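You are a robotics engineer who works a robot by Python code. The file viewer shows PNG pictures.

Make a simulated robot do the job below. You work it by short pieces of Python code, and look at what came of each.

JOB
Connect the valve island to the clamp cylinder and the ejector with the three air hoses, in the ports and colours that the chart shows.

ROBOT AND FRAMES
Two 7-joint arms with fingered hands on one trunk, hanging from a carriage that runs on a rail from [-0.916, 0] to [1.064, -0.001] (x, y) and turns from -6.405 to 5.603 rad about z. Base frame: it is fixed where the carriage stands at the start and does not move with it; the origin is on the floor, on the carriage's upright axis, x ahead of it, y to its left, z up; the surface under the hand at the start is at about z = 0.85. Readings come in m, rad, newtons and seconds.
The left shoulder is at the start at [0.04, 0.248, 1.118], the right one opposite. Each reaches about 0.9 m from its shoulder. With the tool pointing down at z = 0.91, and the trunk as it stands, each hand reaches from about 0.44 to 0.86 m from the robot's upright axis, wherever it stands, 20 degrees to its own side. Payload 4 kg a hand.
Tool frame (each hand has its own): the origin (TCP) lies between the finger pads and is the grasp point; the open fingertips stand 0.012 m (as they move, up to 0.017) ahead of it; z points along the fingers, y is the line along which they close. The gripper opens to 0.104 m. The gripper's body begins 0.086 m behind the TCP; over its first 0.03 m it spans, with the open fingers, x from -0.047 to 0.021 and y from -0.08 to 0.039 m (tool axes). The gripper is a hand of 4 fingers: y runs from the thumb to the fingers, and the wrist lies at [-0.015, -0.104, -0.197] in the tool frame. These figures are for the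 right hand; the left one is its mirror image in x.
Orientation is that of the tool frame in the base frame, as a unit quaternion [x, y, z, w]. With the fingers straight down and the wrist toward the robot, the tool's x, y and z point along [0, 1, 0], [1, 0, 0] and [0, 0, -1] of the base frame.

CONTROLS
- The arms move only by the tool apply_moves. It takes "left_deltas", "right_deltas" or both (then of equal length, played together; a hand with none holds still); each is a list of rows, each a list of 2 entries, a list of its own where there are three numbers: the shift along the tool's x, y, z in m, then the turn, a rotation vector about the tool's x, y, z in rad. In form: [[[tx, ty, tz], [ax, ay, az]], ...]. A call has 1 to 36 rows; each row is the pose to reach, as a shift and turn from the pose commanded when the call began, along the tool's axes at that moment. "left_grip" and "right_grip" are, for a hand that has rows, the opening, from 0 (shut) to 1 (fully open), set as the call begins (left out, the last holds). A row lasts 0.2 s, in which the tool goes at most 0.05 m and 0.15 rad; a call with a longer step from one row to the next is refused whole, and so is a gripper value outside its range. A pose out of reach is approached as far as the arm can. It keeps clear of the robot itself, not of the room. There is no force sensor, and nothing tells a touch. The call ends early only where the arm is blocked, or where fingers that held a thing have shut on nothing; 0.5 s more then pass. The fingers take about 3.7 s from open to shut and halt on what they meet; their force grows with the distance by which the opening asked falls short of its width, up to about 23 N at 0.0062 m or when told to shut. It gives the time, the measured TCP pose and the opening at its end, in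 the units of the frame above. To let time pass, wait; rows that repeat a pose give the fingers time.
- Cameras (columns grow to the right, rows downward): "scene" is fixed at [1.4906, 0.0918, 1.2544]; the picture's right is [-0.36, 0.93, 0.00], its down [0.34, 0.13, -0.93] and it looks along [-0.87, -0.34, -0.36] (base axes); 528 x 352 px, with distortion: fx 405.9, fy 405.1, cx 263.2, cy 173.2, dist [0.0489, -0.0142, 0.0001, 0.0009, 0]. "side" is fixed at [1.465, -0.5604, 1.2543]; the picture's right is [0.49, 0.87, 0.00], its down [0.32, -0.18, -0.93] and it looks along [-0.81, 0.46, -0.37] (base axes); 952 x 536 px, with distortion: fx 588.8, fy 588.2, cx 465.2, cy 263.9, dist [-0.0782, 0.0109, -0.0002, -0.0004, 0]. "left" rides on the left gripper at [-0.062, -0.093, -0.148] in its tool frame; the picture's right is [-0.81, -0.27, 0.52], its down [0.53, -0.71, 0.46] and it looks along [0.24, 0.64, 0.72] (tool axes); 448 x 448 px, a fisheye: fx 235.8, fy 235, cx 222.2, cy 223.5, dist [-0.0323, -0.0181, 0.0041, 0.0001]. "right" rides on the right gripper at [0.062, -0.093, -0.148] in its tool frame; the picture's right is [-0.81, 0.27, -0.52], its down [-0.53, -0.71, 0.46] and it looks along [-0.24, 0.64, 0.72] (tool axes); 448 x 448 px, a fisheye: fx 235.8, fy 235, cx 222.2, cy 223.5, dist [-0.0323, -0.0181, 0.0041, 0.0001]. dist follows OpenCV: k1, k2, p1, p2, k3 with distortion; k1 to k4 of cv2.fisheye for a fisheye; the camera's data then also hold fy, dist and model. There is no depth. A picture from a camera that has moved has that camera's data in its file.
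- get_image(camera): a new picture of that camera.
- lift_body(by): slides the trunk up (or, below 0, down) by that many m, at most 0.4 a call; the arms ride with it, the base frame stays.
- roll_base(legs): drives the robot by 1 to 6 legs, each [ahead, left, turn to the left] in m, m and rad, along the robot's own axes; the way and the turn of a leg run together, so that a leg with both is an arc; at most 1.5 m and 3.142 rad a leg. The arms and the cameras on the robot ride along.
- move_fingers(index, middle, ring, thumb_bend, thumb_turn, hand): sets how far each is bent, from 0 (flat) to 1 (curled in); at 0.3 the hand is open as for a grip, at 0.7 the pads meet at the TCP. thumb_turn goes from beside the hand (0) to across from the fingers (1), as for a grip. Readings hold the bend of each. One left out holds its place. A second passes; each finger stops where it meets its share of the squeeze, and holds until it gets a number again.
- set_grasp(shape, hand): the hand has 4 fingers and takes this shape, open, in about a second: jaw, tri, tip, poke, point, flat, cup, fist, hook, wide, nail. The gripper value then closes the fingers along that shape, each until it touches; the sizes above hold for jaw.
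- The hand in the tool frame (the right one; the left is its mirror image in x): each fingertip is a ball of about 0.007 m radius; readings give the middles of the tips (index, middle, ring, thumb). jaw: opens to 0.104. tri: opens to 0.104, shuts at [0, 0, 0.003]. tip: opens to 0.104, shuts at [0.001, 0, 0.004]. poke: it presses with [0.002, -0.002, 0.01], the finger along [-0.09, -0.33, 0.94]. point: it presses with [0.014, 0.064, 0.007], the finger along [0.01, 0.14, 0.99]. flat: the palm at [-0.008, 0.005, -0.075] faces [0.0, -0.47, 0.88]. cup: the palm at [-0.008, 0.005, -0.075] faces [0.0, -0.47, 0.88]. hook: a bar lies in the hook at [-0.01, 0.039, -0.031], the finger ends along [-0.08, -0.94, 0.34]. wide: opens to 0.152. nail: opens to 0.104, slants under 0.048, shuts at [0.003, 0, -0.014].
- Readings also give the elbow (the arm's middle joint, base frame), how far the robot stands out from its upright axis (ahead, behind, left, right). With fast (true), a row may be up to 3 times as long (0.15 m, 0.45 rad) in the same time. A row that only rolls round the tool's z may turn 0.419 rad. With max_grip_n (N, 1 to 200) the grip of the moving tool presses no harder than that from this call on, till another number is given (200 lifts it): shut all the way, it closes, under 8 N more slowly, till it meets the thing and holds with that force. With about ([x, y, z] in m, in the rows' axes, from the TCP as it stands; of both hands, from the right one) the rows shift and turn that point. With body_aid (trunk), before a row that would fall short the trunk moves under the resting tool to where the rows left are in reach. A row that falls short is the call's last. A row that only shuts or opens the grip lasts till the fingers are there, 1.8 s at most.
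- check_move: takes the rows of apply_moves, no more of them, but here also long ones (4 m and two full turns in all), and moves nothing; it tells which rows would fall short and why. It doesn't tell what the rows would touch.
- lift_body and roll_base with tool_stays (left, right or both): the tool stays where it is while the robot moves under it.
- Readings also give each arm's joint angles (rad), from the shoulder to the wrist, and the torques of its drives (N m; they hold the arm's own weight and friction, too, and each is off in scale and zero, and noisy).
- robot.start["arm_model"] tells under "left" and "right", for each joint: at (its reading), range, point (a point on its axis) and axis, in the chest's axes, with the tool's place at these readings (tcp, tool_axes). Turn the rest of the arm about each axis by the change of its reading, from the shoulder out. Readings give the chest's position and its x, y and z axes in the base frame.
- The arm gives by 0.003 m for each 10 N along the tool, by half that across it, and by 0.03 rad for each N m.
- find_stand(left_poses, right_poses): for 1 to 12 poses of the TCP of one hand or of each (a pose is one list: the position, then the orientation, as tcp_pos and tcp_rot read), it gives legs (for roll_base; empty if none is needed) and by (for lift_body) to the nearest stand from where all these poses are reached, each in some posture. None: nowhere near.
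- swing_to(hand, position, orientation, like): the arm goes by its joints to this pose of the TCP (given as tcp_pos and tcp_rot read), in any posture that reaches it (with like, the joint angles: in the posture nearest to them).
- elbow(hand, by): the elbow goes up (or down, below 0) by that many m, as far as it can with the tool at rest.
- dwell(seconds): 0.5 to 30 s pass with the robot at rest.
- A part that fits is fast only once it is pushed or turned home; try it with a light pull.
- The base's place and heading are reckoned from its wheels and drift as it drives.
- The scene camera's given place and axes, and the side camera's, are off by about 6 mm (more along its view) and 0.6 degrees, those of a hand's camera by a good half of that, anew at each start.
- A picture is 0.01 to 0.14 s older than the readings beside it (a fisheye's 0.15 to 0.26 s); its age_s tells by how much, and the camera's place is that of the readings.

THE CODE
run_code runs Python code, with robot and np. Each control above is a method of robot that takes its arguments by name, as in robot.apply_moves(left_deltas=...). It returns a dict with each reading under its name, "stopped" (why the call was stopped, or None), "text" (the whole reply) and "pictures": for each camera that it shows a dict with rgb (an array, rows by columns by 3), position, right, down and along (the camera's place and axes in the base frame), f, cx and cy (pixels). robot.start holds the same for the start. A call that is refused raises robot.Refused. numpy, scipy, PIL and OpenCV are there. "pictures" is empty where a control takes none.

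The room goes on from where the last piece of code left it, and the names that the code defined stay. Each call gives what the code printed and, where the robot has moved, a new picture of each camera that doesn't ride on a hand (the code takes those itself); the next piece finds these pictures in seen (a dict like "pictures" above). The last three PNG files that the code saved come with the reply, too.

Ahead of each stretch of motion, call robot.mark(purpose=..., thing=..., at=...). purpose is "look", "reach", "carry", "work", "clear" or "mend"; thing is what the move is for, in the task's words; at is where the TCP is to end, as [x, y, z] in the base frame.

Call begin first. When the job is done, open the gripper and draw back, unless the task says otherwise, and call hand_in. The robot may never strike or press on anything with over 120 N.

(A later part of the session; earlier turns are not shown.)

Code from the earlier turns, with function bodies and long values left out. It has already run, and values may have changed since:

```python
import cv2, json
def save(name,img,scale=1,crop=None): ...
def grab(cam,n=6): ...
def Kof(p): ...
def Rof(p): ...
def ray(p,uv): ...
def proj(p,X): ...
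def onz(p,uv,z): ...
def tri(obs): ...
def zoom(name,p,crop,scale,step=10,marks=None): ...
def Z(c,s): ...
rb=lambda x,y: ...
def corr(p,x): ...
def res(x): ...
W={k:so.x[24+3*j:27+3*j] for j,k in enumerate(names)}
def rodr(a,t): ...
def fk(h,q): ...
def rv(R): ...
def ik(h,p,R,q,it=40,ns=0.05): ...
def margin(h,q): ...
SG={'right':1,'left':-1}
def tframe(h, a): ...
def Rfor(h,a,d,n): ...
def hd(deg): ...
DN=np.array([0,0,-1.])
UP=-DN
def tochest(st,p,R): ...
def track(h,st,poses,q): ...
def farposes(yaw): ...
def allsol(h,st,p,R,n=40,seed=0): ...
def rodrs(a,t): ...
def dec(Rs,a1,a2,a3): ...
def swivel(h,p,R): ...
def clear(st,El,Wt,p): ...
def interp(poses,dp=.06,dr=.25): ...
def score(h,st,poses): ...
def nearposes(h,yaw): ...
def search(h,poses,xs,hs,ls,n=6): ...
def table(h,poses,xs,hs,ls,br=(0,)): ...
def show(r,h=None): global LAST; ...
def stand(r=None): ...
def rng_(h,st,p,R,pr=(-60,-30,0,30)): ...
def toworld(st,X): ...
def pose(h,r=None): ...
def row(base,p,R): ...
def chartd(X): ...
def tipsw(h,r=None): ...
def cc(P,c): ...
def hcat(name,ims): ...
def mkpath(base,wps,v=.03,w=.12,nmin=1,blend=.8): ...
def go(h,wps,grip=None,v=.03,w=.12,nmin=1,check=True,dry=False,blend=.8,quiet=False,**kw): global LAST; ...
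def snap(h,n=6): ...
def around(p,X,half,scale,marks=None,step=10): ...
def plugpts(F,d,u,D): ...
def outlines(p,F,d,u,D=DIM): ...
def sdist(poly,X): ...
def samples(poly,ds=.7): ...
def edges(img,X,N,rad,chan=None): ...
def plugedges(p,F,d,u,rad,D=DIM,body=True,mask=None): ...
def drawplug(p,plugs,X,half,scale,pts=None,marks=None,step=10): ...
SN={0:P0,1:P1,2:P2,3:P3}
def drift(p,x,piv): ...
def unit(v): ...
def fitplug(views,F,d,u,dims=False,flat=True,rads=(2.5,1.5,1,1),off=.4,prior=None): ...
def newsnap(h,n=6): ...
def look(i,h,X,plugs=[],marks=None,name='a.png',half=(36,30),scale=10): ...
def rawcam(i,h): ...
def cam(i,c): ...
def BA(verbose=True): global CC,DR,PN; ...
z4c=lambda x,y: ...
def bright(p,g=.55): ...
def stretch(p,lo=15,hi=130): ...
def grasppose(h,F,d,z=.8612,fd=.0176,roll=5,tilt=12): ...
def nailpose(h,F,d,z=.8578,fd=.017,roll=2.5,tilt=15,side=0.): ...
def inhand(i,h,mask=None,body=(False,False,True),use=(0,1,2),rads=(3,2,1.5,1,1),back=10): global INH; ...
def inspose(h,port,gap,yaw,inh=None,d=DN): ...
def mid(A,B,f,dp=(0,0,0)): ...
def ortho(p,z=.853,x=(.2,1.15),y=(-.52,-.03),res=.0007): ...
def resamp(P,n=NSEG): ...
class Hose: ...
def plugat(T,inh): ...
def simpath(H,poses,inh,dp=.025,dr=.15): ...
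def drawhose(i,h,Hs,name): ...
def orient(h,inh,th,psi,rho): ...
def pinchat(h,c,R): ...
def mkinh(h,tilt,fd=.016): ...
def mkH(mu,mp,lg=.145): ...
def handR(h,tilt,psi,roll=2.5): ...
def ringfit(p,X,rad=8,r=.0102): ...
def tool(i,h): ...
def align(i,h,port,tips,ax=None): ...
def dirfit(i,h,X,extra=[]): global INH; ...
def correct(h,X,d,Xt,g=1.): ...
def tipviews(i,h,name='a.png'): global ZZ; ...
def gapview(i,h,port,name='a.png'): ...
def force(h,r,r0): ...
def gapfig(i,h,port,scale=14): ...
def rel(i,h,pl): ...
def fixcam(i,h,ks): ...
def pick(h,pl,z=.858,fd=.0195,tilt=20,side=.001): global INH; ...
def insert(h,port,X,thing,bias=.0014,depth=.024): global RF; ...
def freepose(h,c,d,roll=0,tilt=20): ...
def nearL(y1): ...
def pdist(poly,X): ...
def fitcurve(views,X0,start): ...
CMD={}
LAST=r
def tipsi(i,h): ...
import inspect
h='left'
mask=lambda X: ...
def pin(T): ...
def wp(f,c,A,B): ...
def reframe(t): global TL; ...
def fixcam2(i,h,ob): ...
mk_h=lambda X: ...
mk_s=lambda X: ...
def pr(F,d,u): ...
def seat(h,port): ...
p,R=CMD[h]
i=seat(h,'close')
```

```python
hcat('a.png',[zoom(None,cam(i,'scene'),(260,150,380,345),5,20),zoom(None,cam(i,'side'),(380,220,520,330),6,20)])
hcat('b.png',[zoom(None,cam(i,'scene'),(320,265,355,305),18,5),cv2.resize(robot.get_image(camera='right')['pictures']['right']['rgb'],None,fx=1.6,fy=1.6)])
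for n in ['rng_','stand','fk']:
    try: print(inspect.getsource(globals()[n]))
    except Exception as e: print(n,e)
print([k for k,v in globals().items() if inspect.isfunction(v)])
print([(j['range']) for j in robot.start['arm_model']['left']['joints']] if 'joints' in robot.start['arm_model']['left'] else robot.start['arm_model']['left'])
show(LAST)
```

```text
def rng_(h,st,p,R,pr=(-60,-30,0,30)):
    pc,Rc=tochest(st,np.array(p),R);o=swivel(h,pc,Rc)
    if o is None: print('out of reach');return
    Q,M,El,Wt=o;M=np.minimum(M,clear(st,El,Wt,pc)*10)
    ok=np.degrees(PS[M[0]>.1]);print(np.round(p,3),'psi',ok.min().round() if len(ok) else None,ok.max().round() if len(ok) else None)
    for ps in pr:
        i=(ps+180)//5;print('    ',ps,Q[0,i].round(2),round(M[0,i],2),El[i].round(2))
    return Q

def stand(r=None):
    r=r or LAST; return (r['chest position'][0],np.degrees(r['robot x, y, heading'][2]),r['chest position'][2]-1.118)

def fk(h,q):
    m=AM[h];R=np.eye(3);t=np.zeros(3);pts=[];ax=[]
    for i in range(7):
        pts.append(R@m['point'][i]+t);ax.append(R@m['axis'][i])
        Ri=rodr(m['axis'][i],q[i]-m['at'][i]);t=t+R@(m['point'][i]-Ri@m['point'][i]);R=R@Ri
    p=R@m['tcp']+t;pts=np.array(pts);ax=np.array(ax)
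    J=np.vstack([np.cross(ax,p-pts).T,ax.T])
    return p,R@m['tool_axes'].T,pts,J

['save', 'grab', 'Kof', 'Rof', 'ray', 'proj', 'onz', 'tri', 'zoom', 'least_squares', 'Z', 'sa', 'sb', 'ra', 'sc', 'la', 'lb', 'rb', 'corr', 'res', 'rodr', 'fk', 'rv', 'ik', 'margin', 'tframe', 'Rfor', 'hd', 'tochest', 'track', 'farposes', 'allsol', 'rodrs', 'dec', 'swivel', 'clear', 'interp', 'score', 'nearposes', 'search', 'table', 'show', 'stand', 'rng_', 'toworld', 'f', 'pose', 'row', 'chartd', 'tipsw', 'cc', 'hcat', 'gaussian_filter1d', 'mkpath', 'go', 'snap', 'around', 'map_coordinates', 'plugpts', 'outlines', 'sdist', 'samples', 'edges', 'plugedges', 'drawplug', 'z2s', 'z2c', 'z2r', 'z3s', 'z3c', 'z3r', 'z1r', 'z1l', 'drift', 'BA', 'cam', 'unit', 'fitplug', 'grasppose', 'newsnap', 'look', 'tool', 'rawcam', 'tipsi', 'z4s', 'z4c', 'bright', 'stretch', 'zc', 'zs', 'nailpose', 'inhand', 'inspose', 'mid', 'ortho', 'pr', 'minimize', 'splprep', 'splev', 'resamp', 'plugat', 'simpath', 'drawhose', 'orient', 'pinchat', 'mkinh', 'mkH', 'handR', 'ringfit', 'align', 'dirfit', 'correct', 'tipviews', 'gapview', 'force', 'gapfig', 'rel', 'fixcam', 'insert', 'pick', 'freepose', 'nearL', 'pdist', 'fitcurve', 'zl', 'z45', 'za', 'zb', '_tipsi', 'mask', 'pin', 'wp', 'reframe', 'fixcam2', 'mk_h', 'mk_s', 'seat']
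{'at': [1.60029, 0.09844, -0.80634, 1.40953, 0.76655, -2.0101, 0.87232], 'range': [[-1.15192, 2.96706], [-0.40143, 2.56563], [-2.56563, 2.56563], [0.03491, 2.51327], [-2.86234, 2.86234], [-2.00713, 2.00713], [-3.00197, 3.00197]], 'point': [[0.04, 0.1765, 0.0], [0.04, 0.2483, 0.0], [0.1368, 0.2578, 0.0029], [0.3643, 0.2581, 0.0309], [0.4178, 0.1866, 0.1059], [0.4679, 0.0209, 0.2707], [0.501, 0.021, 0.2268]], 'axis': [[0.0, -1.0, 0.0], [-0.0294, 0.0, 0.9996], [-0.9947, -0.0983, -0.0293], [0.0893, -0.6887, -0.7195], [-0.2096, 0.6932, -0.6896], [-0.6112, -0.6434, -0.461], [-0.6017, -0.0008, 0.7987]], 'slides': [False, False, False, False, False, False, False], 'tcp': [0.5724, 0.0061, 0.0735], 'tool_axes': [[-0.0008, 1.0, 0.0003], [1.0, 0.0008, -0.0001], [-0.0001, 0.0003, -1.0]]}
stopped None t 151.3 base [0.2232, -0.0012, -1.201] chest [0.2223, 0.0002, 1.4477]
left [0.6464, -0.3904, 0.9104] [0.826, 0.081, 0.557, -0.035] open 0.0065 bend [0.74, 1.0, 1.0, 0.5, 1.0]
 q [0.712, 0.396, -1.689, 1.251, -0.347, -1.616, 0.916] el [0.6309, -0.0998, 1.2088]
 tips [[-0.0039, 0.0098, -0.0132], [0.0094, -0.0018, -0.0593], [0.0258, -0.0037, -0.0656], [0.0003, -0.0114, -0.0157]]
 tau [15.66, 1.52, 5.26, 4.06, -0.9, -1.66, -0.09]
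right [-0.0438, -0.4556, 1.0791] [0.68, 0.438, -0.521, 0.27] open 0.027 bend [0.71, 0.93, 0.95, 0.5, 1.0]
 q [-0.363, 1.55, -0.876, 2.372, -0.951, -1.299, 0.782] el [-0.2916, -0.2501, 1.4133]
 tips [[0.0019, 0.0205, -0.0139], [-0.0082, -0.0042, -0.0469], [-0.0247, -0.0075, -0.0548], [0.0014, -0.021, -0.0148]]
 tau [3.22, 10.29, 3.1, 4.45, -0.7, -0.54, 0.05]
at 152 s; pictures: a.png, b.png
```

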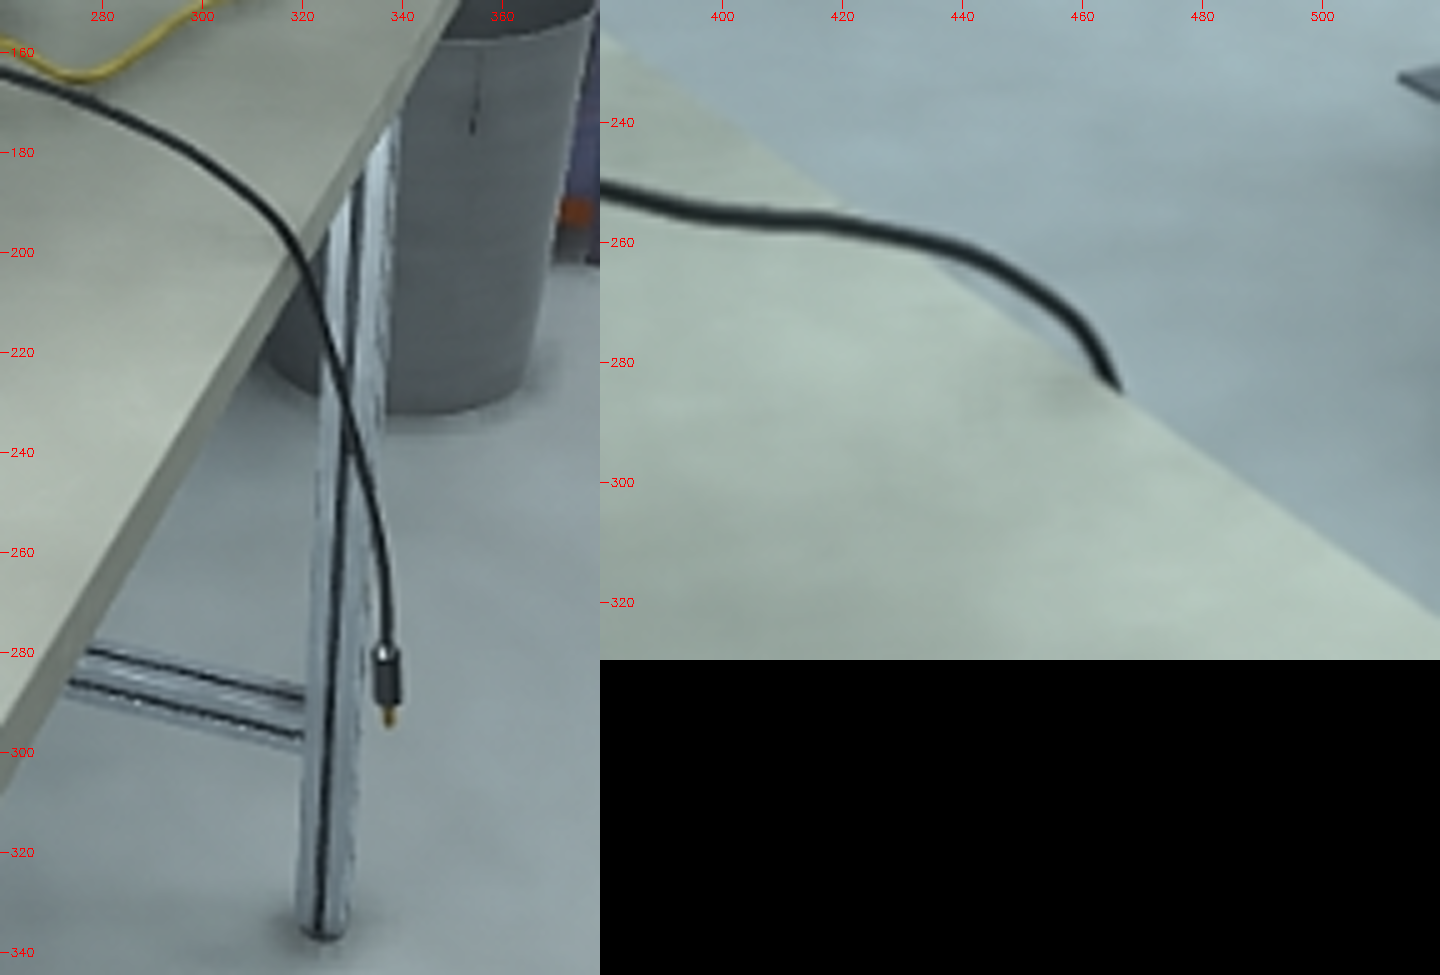

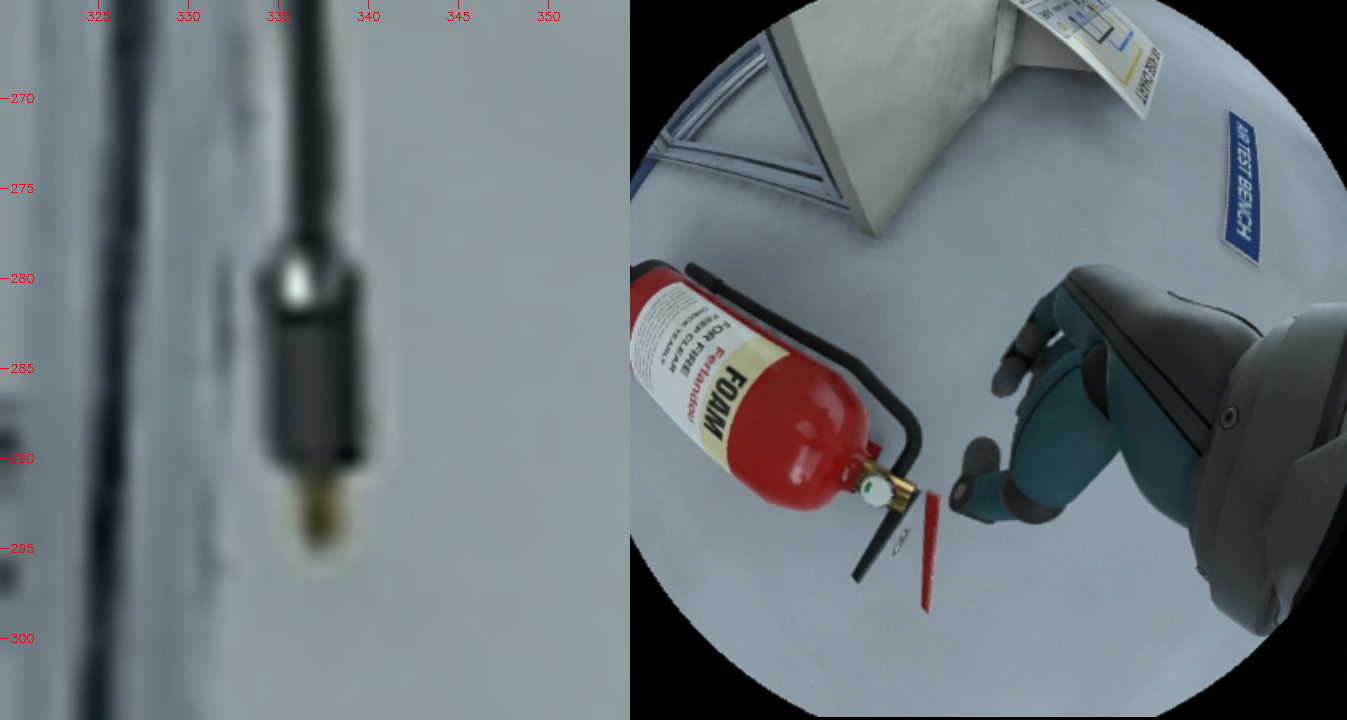

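```python
cs_,cd_=cam(i,'scene'),cam(i,'side')
zs_=Z((260,150),5);zd_=Z((380,220),6)
sc_pts=np.array([zs_(*q) for q in [(0,73),(60,90),(130,121),(200,160),(265,208),(295,255),(320,320),(345,405),(370,495),(385,570),(387,640)]])
t=np.linspace(0,len(sc_pts)-1,400);S_=np.c_[np.interp(t,range(len(sc_pts)),sc_pts[:,0]),np.interp(t,range(len(sc_pts)),sc_pts[:,1])]
PP=[]
for q in [(600,189),(700,212),(820,223),(950,247),(1020,281),(1078,323),(1112,381)]:
    uv=zd_(q[0]-600,q[1]);best=min((np.abs(np.array(tri([(cd_,uv),(cs_,s)])[1])).sum(),k) for k,s in enumerate(S_))
    X_=tri([(cd_,uv),(cs_,S_[best[1]])])[0];PP.append(X_);print(X_,best[0].round(1),S_[best[1]].round())
o_,d_=ray(cs_,(336.7,280))
for z in (.55,.58,.6,.62,.64,.66): print(o_+d_*(z-o_[2])/d_[2])
j=newsnap('right');cr=cam(j,'right');print(cr['position'],tool(j,'right'))
print('lever root',tri([(cr,((933-630)/1.6,495/1.6)),(cs_,(245,58))]),'lever tip',tri([(cr,((926-630)/1.6,610/1.6)),(cs_,(258,49))]),'gauge',tri([(cr,((876-630)/1.6,490/1.6)),(cs_,(254,72))]))
```

```text
[ 0.6442 -0.2438  0.9239] 7.9 [260. 164.]
[ 0.678  -0.2311  0.9317] 1.8 [260. 164.]
[ 0.6764 -0.1972  0.9233] 0.0 [274. 169.]
[ 0.6739 -0.1583  0.9084] 0.0 [290. 176.]
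[ 0.6634 -0.1316  0.8897] 0.0 [303. 184.]
[ 0.6551 -0.1088  0.8698] 0.1 [313. 192.]
[ 0.6511 -0.0954  0.8475] 0.1 [319. 201.]
[ 0.5254 -0.0622  0.55  ]
[ 0.5666 -0.0555  0.58  ]
[ 0.5941 -0.0511  0.6   ]
[ 0.6217 -0.0466  0.62  ]
[ 0.6492 -0.0422  0.64  ]
[ 0.6767 -0.0378  0.66  ]
snap 55
[-0.0504 -0.2681  1.0781] (array([-0.0437, -0.4558,  1.0789]), array([[ 0.0722,  0.8785, -0.4722],
       [ 0.317 , -0.4691, -0.8243],
       [-0.9457, -0.0902, -0.3124]]))
lever root (array([-0.1137, -0.6075,  1.0737]), [array([3.7, 2.2]), array([-0. ,  1.6])]) lever tip (array([-0.2173, -0.59  ,  1.1085]), [array([-0.3, -0.2]), array([ 0. , -0.1])]) gauge (array([-0.1255, -0.5728,  1.024 ]), [array([-0.6, -0.4]), array([-0. , -0.2])])
at 152 s; pictures: none, as the robot has not moved
```

```python
inhL=(np.array([-.0206,-.0015,-.0076]),unit([-.9397,0,.342]),np.array([-.342,0,-.9397]))
def vpose(c,yaw,d=DN): return pinchat('left',c,inspose('left',np.zeros(3),0,yaw,inhL,d)[1])
cK=np.array([.63,-.045,.613]);st=stand()
for lift in (.15,.08,0.):
  for yaw in (-15,-35,-55):
    print('lift',lift,'yaw',yaw);rng_('left',(st[0],st[1],lift),*vpose(cK,yaw),pr=(-90,-60,-30,0,30,60,90))
rng_('left',st,*CMD['left'],pr=(-90,-60,-30,0,30,60,90));
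```

```text
lift 0.15 yaw -15
[ 0.643 -0.049  0.611] psi -120.0 40.0
     -90 [-0.73  0.06  0.05  1.28 -2.79 -0.74  1.67] 0.07 [-0.15  0.27 -0.26]
     -60 [-0.67  0.38 -0.38  1.28 -2.14 -0.93  1.35] 0.48 [-0.13  0.36 -0.26]
     -30 [-0.45  0.64 -0.9   1.28 -1.66 -1.21  1.24] 0.7 [-0.06  0.42 -0.26]
     0 [-0.06  0.74 -1.57  1.28 -1.24 -1.51  1.28] 0.5 [ 0.03  0.45 -0.26]
     30 [ 0.34  0.64 -2.24  1.28 -0.79 -1.77  1.44] 0.24 [ 0.11  0.42 -0.27]
     60 [ 0.56  0.38 -2.76  1.28 -0.29 -1.92  1.7 ] -0.2 [ 0.18  0.36 -0.27]
     90 [ 0.61  0.06  3.1   1.28  0.25 -1.93  2.02] -0.53 [ 0.2   0.27 -0.28]
lift 0.15 yaw -35
[ 0.641 -0.053  0.611] psi -135.0 35.0
     -90 [-0.73  0.15  0.11  1.23  2.98 -0.81  2.06] -0.12 [-0.15  0.3  -0.26]
     -60 [-0.7   0.46 -0.32  1.23 -2.61 -0.87  1.68] 0.25 [-0.13  0.38 -0.25]
     -30 [-0.49  0.72 -0.86  1.23 -2.03 -1.08  1.44] 0.66 [-0.06  0.44 -0.24]
     0 [-0.08  0.83 -1.57  1.23 -1.57 -1.36  1.37] 0.65 [ 0.02  0.47 -0.24]
     30 [ 0.33  0.72 -2.28  1.23 -1.14 -1.64  1.43] 0.28 [ 0.1   0.44 -0.25]
     60 [ 0.53  0.46 -2.82  1.23 -0.66 -1.87  1.61] -0.26 [ 0.17  0.38 -0.27]
     90 [ 0.57  0.15  3.03  1.23 -0.13 -1.98  1.9 ] -0.46 [ 0.19  0.3  -0.29]
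lift 0.15 yaw -55
[ 0.637 -0.057  0.611] psi -180.0 175.0
     -90 [-0.68  0.25  0.17  1.13  2.58 -1.01  2.31] 0.28 [-0.13  0.33 -0.26]
     -60 [-0.66  0.53 -0.28  1.13 -3.08 -0.94  2.  ] -0.21 [-0.11  0.41 -0.24]
     -30 [-0.47  0.78 -0.83  1.13 -2.46 -1.04  1.7 ] 0.4 [-0.05  0.46 -0.23]
     0 [-0.06  0.89 -1.57  1.13 -1.94 -1.26  1.52] 0.75 [ 0.03  0.48 -0.23]
     30 [ 0.34  0.78 -2.31  1.13 -1.48 -1.52  1.49] 0.26 [ 0.1   0.46 -0.24]
     60 [ 0.53  0.53 -2.87  1.13 -1.02 -1.78  1.57] -0.3 [ 0.16  0.41 -0.26]
     90 [ 0.55  0.25  2.97  1.13 -0.51 -1.96  1.77] -0.41 [ 0.18  0.33 -0.28]
lift 0.08 yaw -15
[ 0.643 -0.049  0.611] psi -90.0 30.0
     -90 [-0.92  0.06  0.06  1.63 -2.72 -0.6   1.59] 0.15 [-0.2   0.27 -0.22]
     -60 [-0.87  0.45 -0.3   1.63 -2.04 -0.85  1.19] 0.28 [-0.17  0.38 -0.21]
     -30 [-0.63  0.78 -0.79  1.63 -1.6  -1.21  1.08] 0.53 [-0.09  0.46 -0.21]
     0 [-0.06  0.94 -1.57  1.63 -1.24 -1.57  1.14] 0.44 [ 0.03  0.49 -0.22]
     30 [ 0.5   0.78 -2.35  1.63 -0.83 -1.88  1.33] 0.13 [ 0.14  0.46 -0.23]
     60 [ 0.74  0.45 -2.84  1.63 -0.32 -2.08  1.66] -0.28 [ 0.22  0.38 -0.24]
     90 [ 0.79  0.05  3.08  1.63  0.27 -2.09  2.08] -0.51 [ 0.25  0.27 -0.25]
lift 0.08 yaw -35
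[ 0.641 -0.053  0.611] psi -125.0 30.0
     -90 [-0.93  0.14  0.16  1.58  2.95 -0.66  2.13] -0.08 [-0.2   0.3  -0.22]
     -60 [-0.92  0.53 -0.2   1.58 -2.53 -0.74  1.58] 0.23 [-0.17  0.41 -0.2 ]
     -30 [-0.7   0.87 -0.71  1.58 -1.96 -1.02  1.3 ] 0.45 [-0.09  0.48 -0.19]
     0 [-0.09  1.04 -1.57  1.58 -1.55 -1.37  1.23] 0.64 [ 0.02  0.51 -0.19]
     30 [ 0.52  0.87 -2.43  1.58 -1.16 -1.72  1.3 ] 0.13 [ 0.13  0.48 -0.21]
     60 [ 0.74  0.53 -2.94  1.58 -0.71 -2.01  1.52] -0.37 [ 0.21  0.41 -0.23]
     90 [ 0.75  0.14  2.98  1.58 -0.14 -2.16  1.89] -0.42 [ 0.24  0.3  -0.26]
lift 0.08 yaw -55
[ 0.637 -0.057  0.611] psi -140.0 25.0
     -90 [-0.89  0.24  0.24  1.5   2.52 -0.89  2.45] 0.27 [-0.18  0.33 -0.22]
     -60 [-0.91  0.6  -0.12  1.5  -3.07 -0.79  2.01] -0.2 [-0.15  0.43 -0.19]
     -30 [-0.72  0.94 -0.63  1.5  -2.4  -0.93  1.6 ] 0.43 [-0.08  0.5  -0.17]
     0 [-0.07  1.12 -1.57  1.5  -1.9  -1.22  1.39] 0.79 [ 0.03  0.53 -0.17]
     30 [ 0.57  0.94 -2.51  1.5  -1.49 -1.56  1.35] 0.06 [ 0.13  0.5  -0.19]
     60 [ 0.76  0.6  -3.02  1.5  -1.07 -1.89  1.44] -0.45 [ 0.2   0.43 -0.22]
     90 [ 0.74  0.24  2.9   1.5  -0.56 -2.14  1.7 ] -0.34 [ 0.23  0.33 -0.25]
lift 0.0 yaw -15
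[ 0.643 -0.049  0.611] psi -50.0 20.0
     -90 [-1.11  0.05  0.09  1.96 -2.61 -0.47  1.48] 0.04 [-0.24  0.27 -0.17]
     -60 [-1.08  0.5  -0.2   1.96 -1.92 -0.8   1.03] 0.07 [-0.2   0.4  -0.16]
     -30 [-0.85  0.91 -0.62  1.96 -1.56 -1.21  0.94] 0.3 [-0.1   0.49 -0.16]
     0 [-0.08  1.13 -1.57  1.96 -1.25 -1.62  1.01] 0.39 [ 0.03  0.53 -0.17]
     30 [ 0.7   0.91 -2.52  1.96 -0.88 -1.98  1.22] 0.02 [ 0.16  0.49 -0.18]
     60 [ 0.93  0.5  -2.95  1.96 -0.36 -2.23  1.62] -0.53 [ 0.25  0.4  -0.2 ]
     90 [ 0.96  0.05  3.06  1.96  0.3  -2.24  2.15] -0.69 [ 0.29  0.27 -0.21]
lift 0.0 yaw -35
[ 0.641 -0.053  0.611] psi -120.0 20.0
     -90 [-1.13  0.13  0.21  1.91  2.9  -0.54  2.22] -0.04 [-0.24  0.3  -0.16]
     -60 [-1.16  0.57 -0.06  1.91 -2.44 -0.64  1.49] -0.01 [-0.2   0.42 -0.14]
     -30 [-1.    1.   -0.46  1.91 -1.89 -0.98  1.17] 0.15 [-0.1   0.51 -0.12]
     0 [-0.11  1.25 -1.57  1.91 -1.53 -1.39  1.11] 0.61 [ 0.03  0.55 -0.13]
     30 [ 0.78  1.   -2.68  1.91 -1.2  -1.79  1.19] -0.11 [ 0.15  0.51 -0.15]
     60 [ 0.94  0.57 -3.08  1.91 -0.78 -2.13  1.44] -0.51 [ 0.24  0.42 -0.19]
     90 [ 0.91  0.13  2.93  1.91 -0.17 -2.32  1.9 ] -0.75 [ 0.27  0.3  -0.22]
lift 0.0 yaw -55
[ 0.637 -0.057  0.611] psi -120.0 15.0
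     -90 [-1.08  0.22  0.33  1.83  2.46 -0.8   2.6 ] 0.07 [-0.22  0.33 -0.17]
     -60 [-1.17  0.64  0.06  1.83 -3.05 -0.68  2.04] -0.19 [-0.19  0.44 -0.13]
     -30 [-1.09  1.06 -0.31  1.83 -2.33 -0.86  1.52] 0.06 [-0.09  0.53 -0.1 ]
     0 [-0.09  1.35 -1.57  1.83 -1.87 -1.2   1.29] 0.69 [ 0.03  0.56 -0.1 ]
     30 [ 0.92  1.06 -2.83  1.83 -1.51 -1.6   1.24] -0.27 [ 0.15  0.53 -0.12]
     60 [ 1.    0.64  3.08  1.83 -1.15 -1.98  1.34] -0.52 [ 0.24  0.44 -0.17]
     90 [ 0.91  0.22  2.82  1.83 -0.64 -2.3   1.63] -0.73 [ 0.27  0.33 -0.22]
[ 0.645 -0.39   0.911] psi -95.0 50.0
     -90 [-0.03 -0.2  -0.16  1.26 -1.67 -0.87  0.43] 0.2 [ 0.06  0.18 -0.32]
     -60 [ 0.08  0.09 -0.57  1.26 -1.26 -1.16  0.47] 0.46 [ 0.09  0.26 -0.32]
     -30 [ 0.31  0.32 -1.04  1.26 -0.86 -1.42  0.62] 0.46 [ 0.15  0.32 -0.3 ]
     0 [ 0.64  0.4  -1.57  1.26 -0.44 -1.6   0.85] 0.41 [ 0.23  0.35 -0.25]
     30 [ 0.97  0.32 -2.1   1.26  0.01 -1.66  1.14] 0.35 [ 0.29  0.32 -0.19]
     60 [ 1.2   0.09 -2.57  1.26  0.46 -1.59  1.43] -0.0 [ 0.33  0.26 -0.14]
     90 [ 1.31 -0.2  -2.98  1.26  0.88 -1.41  1.66] -0.42 [ 0.34  0.18 -0.11]
at 152 s; pictures: none, as the robot has not moved
```

```python
h='left';p,R=CMD[h];c0=pin(CMD[h])
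pre=cK-hd(-50)*.07
path1=[(p-hd(10)*.02+UP*.002,R),(p-hd(10)*.045+UP*.03,R)]
path2=[vpose([.56,-.38,1.01],5),vpose([.55,-.25,1.04],-12),vpose([.565,-.08,1.0],-32),vpose([pre[0],pre[1],.9],-47),vpose(pre+UP*.18,-50)]
go(h,path1+path2,dry=True,v=.035)
robot.mark(purpose='clear',thing='blue hose, cylinder end',at=path1[-1][0].tolist())
go(h,[CMD[h]],grip=.25,check=False,quiet=True);print(LAST[h+'_opening'])
go(h,path1,v=.018,quiet=True)
i=newsnap(h);gapview(i,h,'close','b.png')
robot.mark(purpose='reach',thing='black hose, cylinder end',at=vpose(cK,-50)[0].tolist())
go(h,path2,v=.035)
i=newsnap(h);save('a.png',SN[i][h]['rgb'],1.8)
```

```text
21 every row is in reach
left fingertips at the last pose, as now bent (base frame): [[0.578, 0.002, 0.791], [0.562, 0.039, 0.819], [0.563, 0.041, 0.837], [0.594, 0.017, 0.796]]
 rows 1 err mm [ 0.4  0.7 -0.6] rot [ 0.0023  0.0031 -0.0004]
0.0272
 rows 5 err mm [ 0.2 -0.2 -0.7] rot [ 0.0023  0.0031 -0.0004]
snap 56
crop (218, 228) 9
tips over port mm [[-41.6, -26.7, 48.8], [-49.9, 13.9, 47.7]]
stopped None t 159.8 base [0.2232, -0.0012, -1.201] chest [0.2232, -0.0, 1.4494]
left [0.5942, -0.0004, 0.7893] [0.741, -0.346, 0.52, 0.246] open 0.0262 bend [0.71, 0.93, 0.95, 0.5, 1.0]
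 q [0.082, 0.771, -2.058, 1.122, -1.559, -1.557, 1.407] el [0.6612, 0.1198, 1.1962]
 tips [[-0.0013, 0.0201, -0.0133], [0.0089, -0.0041, -0.0482], [0.0255, -0.0073, -0.0557], [-0.0027, -0.0209, -0.0149]]
 tau [-0.07, 9.46, -1.12, 1.5, -0.37, -0.79, 0.05]
 rows 20 err mm [ 0.8  1.8 -1.4] rot [-0.0063  0.0009 -0.0044]
snap 57
at 160 s; pictures: scene, side, b.png, a.png
```

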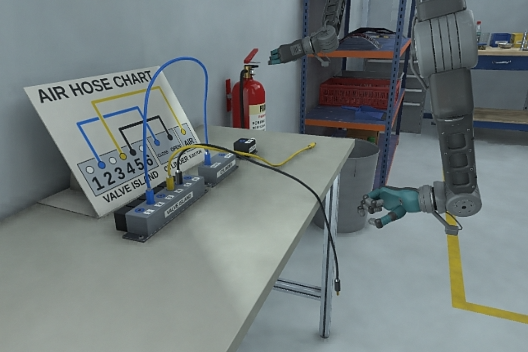

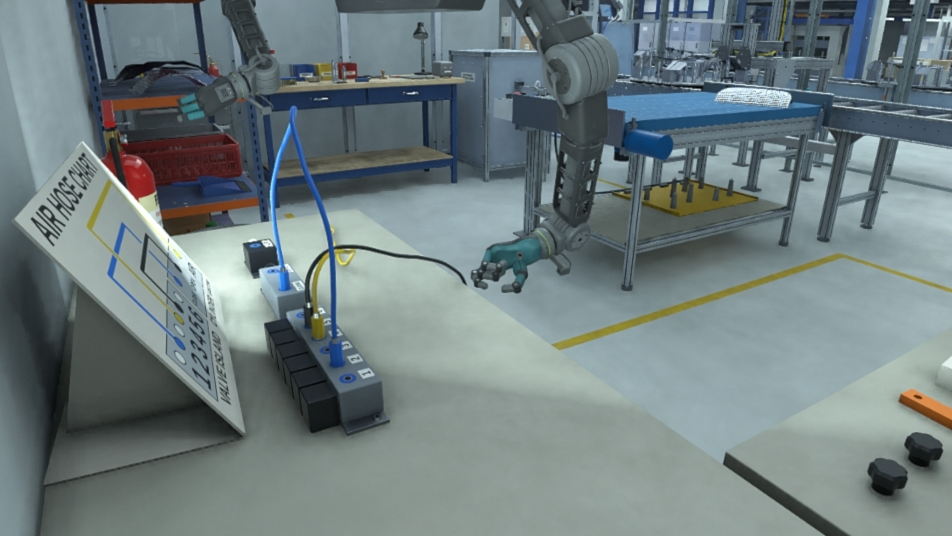

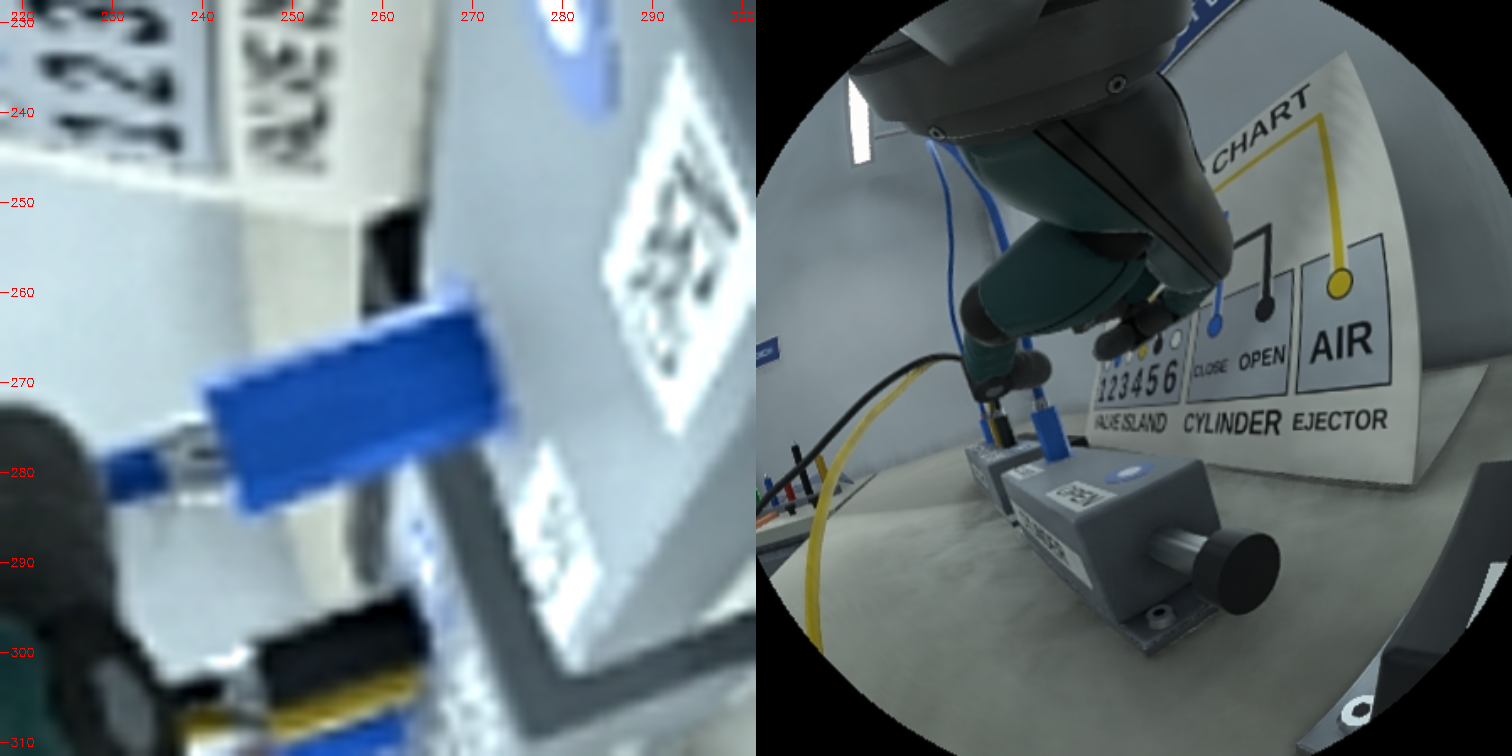

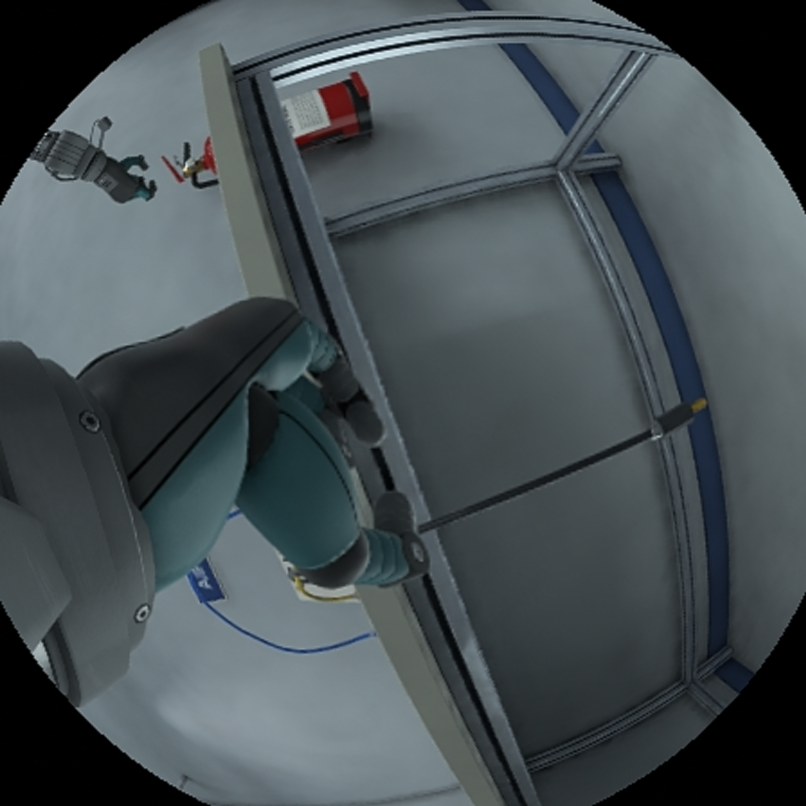

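```python
Xk,e=tri([(cam(i,h),(657/1.8,431/1.8)),(cam(i,'scene'),(336.7,280))]);print(Xk,e)
def liftb(by):
    global LAST
    r=robot.lift_body(by=by);LAST=r
    for k in CMD: CMD[k]=(CMD[k][0]+UP*by,CMD[k][1])
    print(r['stopped'],r['chest position'],[((pose(k)[0]-CMD[k][0])*1e3).round(1) for k in CMD]);return r
if np.linalg.norm((Xk-cK)[:2])<.025:
    liftb(-.18)
    i=newsnap(h);pl=(Xk-UP*.031,DN,hd(-50));look(i,h,pl[0]+UP*.008,[pl],tipsi(i,h))
```

```text
[ 0.6352 -0.0443  0.6296] [array([-0.2, -0. ]), array([0.1, 0.1])]
None [0.2223, -0.0006, 1.2671] [array([ 0.5,  0.7, -1.3])]
snap 58
crop (447, 359) 10; crop (300, 257) 10; crop (201, 266) 10;
at 162 s; pictures: scene, side, a.png
```

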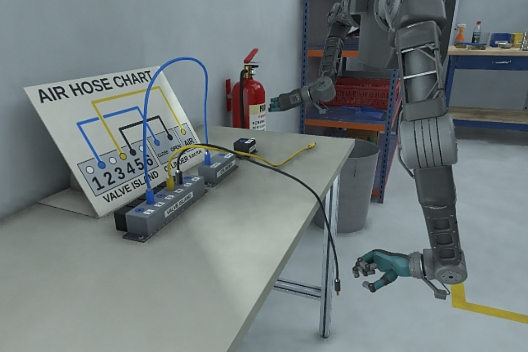

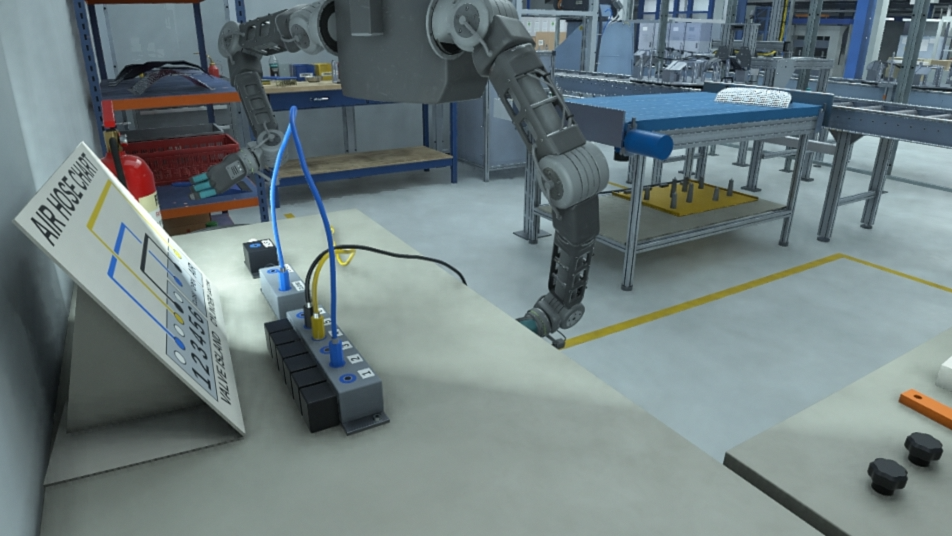

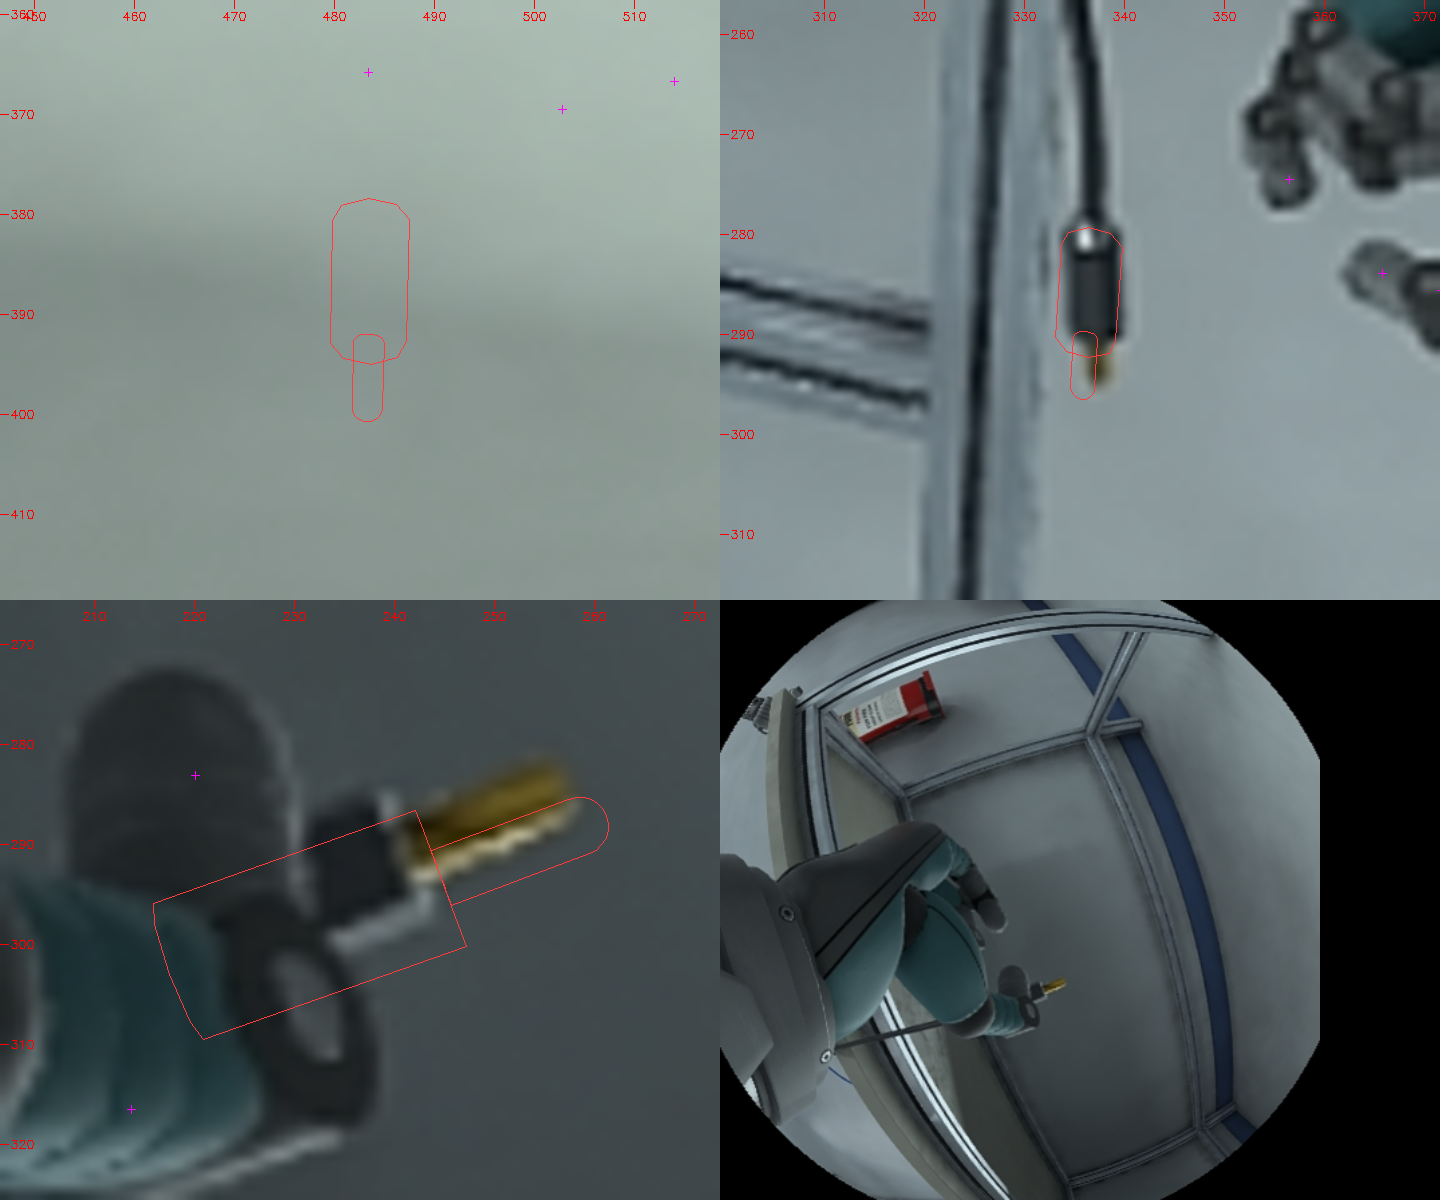

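```python
Xt,e=tri([(cam(58,h),(254.5,284.8)),(cam(58,'scene'),(337.4,293.6)),(cam(57,h),(702/1.8,404/1.8))]);print(Xt,e)
d0=unit(Xt-Xk);print(d0,np.linalg.norm(Xt-Xk))
F,d,u,o,D,E=fitplug([(cam(58,h),True,lambda X:X[:,0]>234),(cam(57,h),True,None),(cam(58,'scene'),True,None)],Xt-d0*.0147,d0,unit(np.cross(d0,np.cross(hd(-50),d0))),flat=False,rads=(2,1.5,1,1))
print(F,d,u,o);pl=(F,d,u)
hcat('a.png',[drawplug(cam(k,c),[pl],F-d*.008,(26,26),10,None,[F-d*s for s in (.04,.05,.06,.07)]) for k,c in ((58,h),(57,h),(58,'scene'))])
```

```text
[ 0.6312 -0.0411  0.5867] [array([0.5, 1.6]), array([0., 0.]), array([-0.5, -1.3])]
[-0.0926  0.0742 -0.9929] 0.0432527241922378
[ 0.6317 -0.0434  0.6017] [-0.0829  0.0587 -0.9948] [ 0.8007 -0.5904 -0.1015] [[-0.1678 -0.5602]
 [ 0.17    0.6282]
 [ 0.1901  0.1496]]
crop (207, 268) 10; crop (350, 204) 10; crop (310, 260) 10;
at 162 s; pictures: a.png
```

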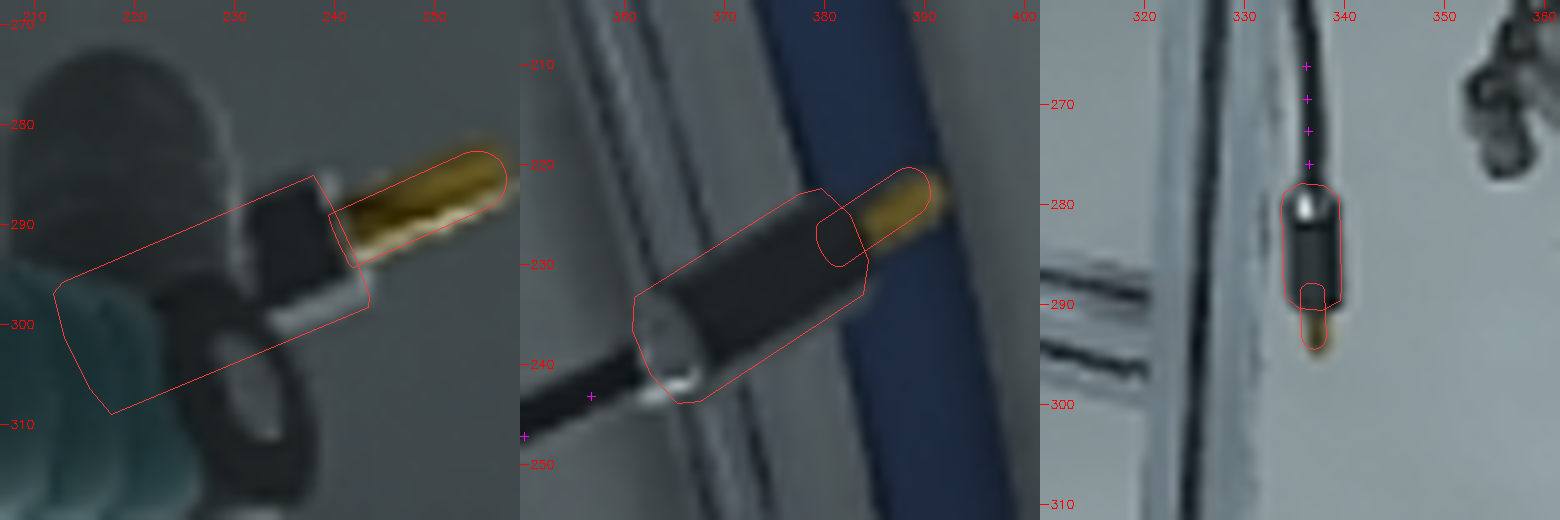

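```python
def hangpose(F,d,yaw,back=0.,fd=.0205,side=.001,deep=0.):
    R=vpose(np.zeros(3),yaw,d)[1];n=unit(hd(yaw)-d*(d@hd(yaw)));return pinchat('left',F-d*fd+R[:,1]*side+n*(deep-back),R)
def rel2(i,h,pl):
    F,d,u=pl;R=tool(i,h)[1];y=unit(R[:,1]-d*(d@R[:,1]));n=np.cross(d,y)*SG[h]
    print('tips rel (along,y,n)',((tipsi(i,h)[[0,3]]-F)@np.array([d,y,n]).T*1e3).round(1).tolist())
go(h,[hangpose(F,d,-46,.018)],v=.018)
i=newsnap(h);rel2(i,h,pl)
hcat('a.png',[drawplug(stretch(cam(i,h),15,110),[pl],F-d*.008,(38,30),12,None,tipsi(i,h)),drawplug(cam(i,'scene'),[pl],F-d*.016,(22,22),16,None,tipsi(i,h))])
hcat('b.png',[around(stretch(cam(i,h),20,70),F-d*.008,(38,30),12)])
```

```text
stopped None t 164.1 base [0.2232, -0.0012, -1.201] chest [0.2223, -0.0005, 1.267]
left [0.6296, -0.0419, 0.6185] [0.781, -0.324, 0.488, 0.216] open 0.0262 bend [0.71, 0.93, 0.95, 0.5, 1.0]
 q [0.208, 0.897, -2.051, 1.304, -1.508, -1.415, 1.459] el [0.6988, 0.1086, 1.0455]
 tips [[-0.0013, 0.0201, -0.0133], [0.0089, -0.0041, -0.0482], [0.0255, -0.0073, -0.0557], [-0.0027, -0.0209, -0.0149]]
 tau [0.71, 9.11, -1.31, 2.29, -0.31, -0.97, 0.05]
 rows 5 err mm [ 0.4  0.6 -1.8] rot [-0.0045 -0.0013  0.0031]
snap 59
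tips rel (along,y,n) [[-20.1, 21.1, -17.3], [-19.3, -19.9, -19.3]]
crop (193, 236) 12; crop (314, 261) 16; crop (193, 236) 12
at 164 s; pictures: scene, side, a.png, b.png
```

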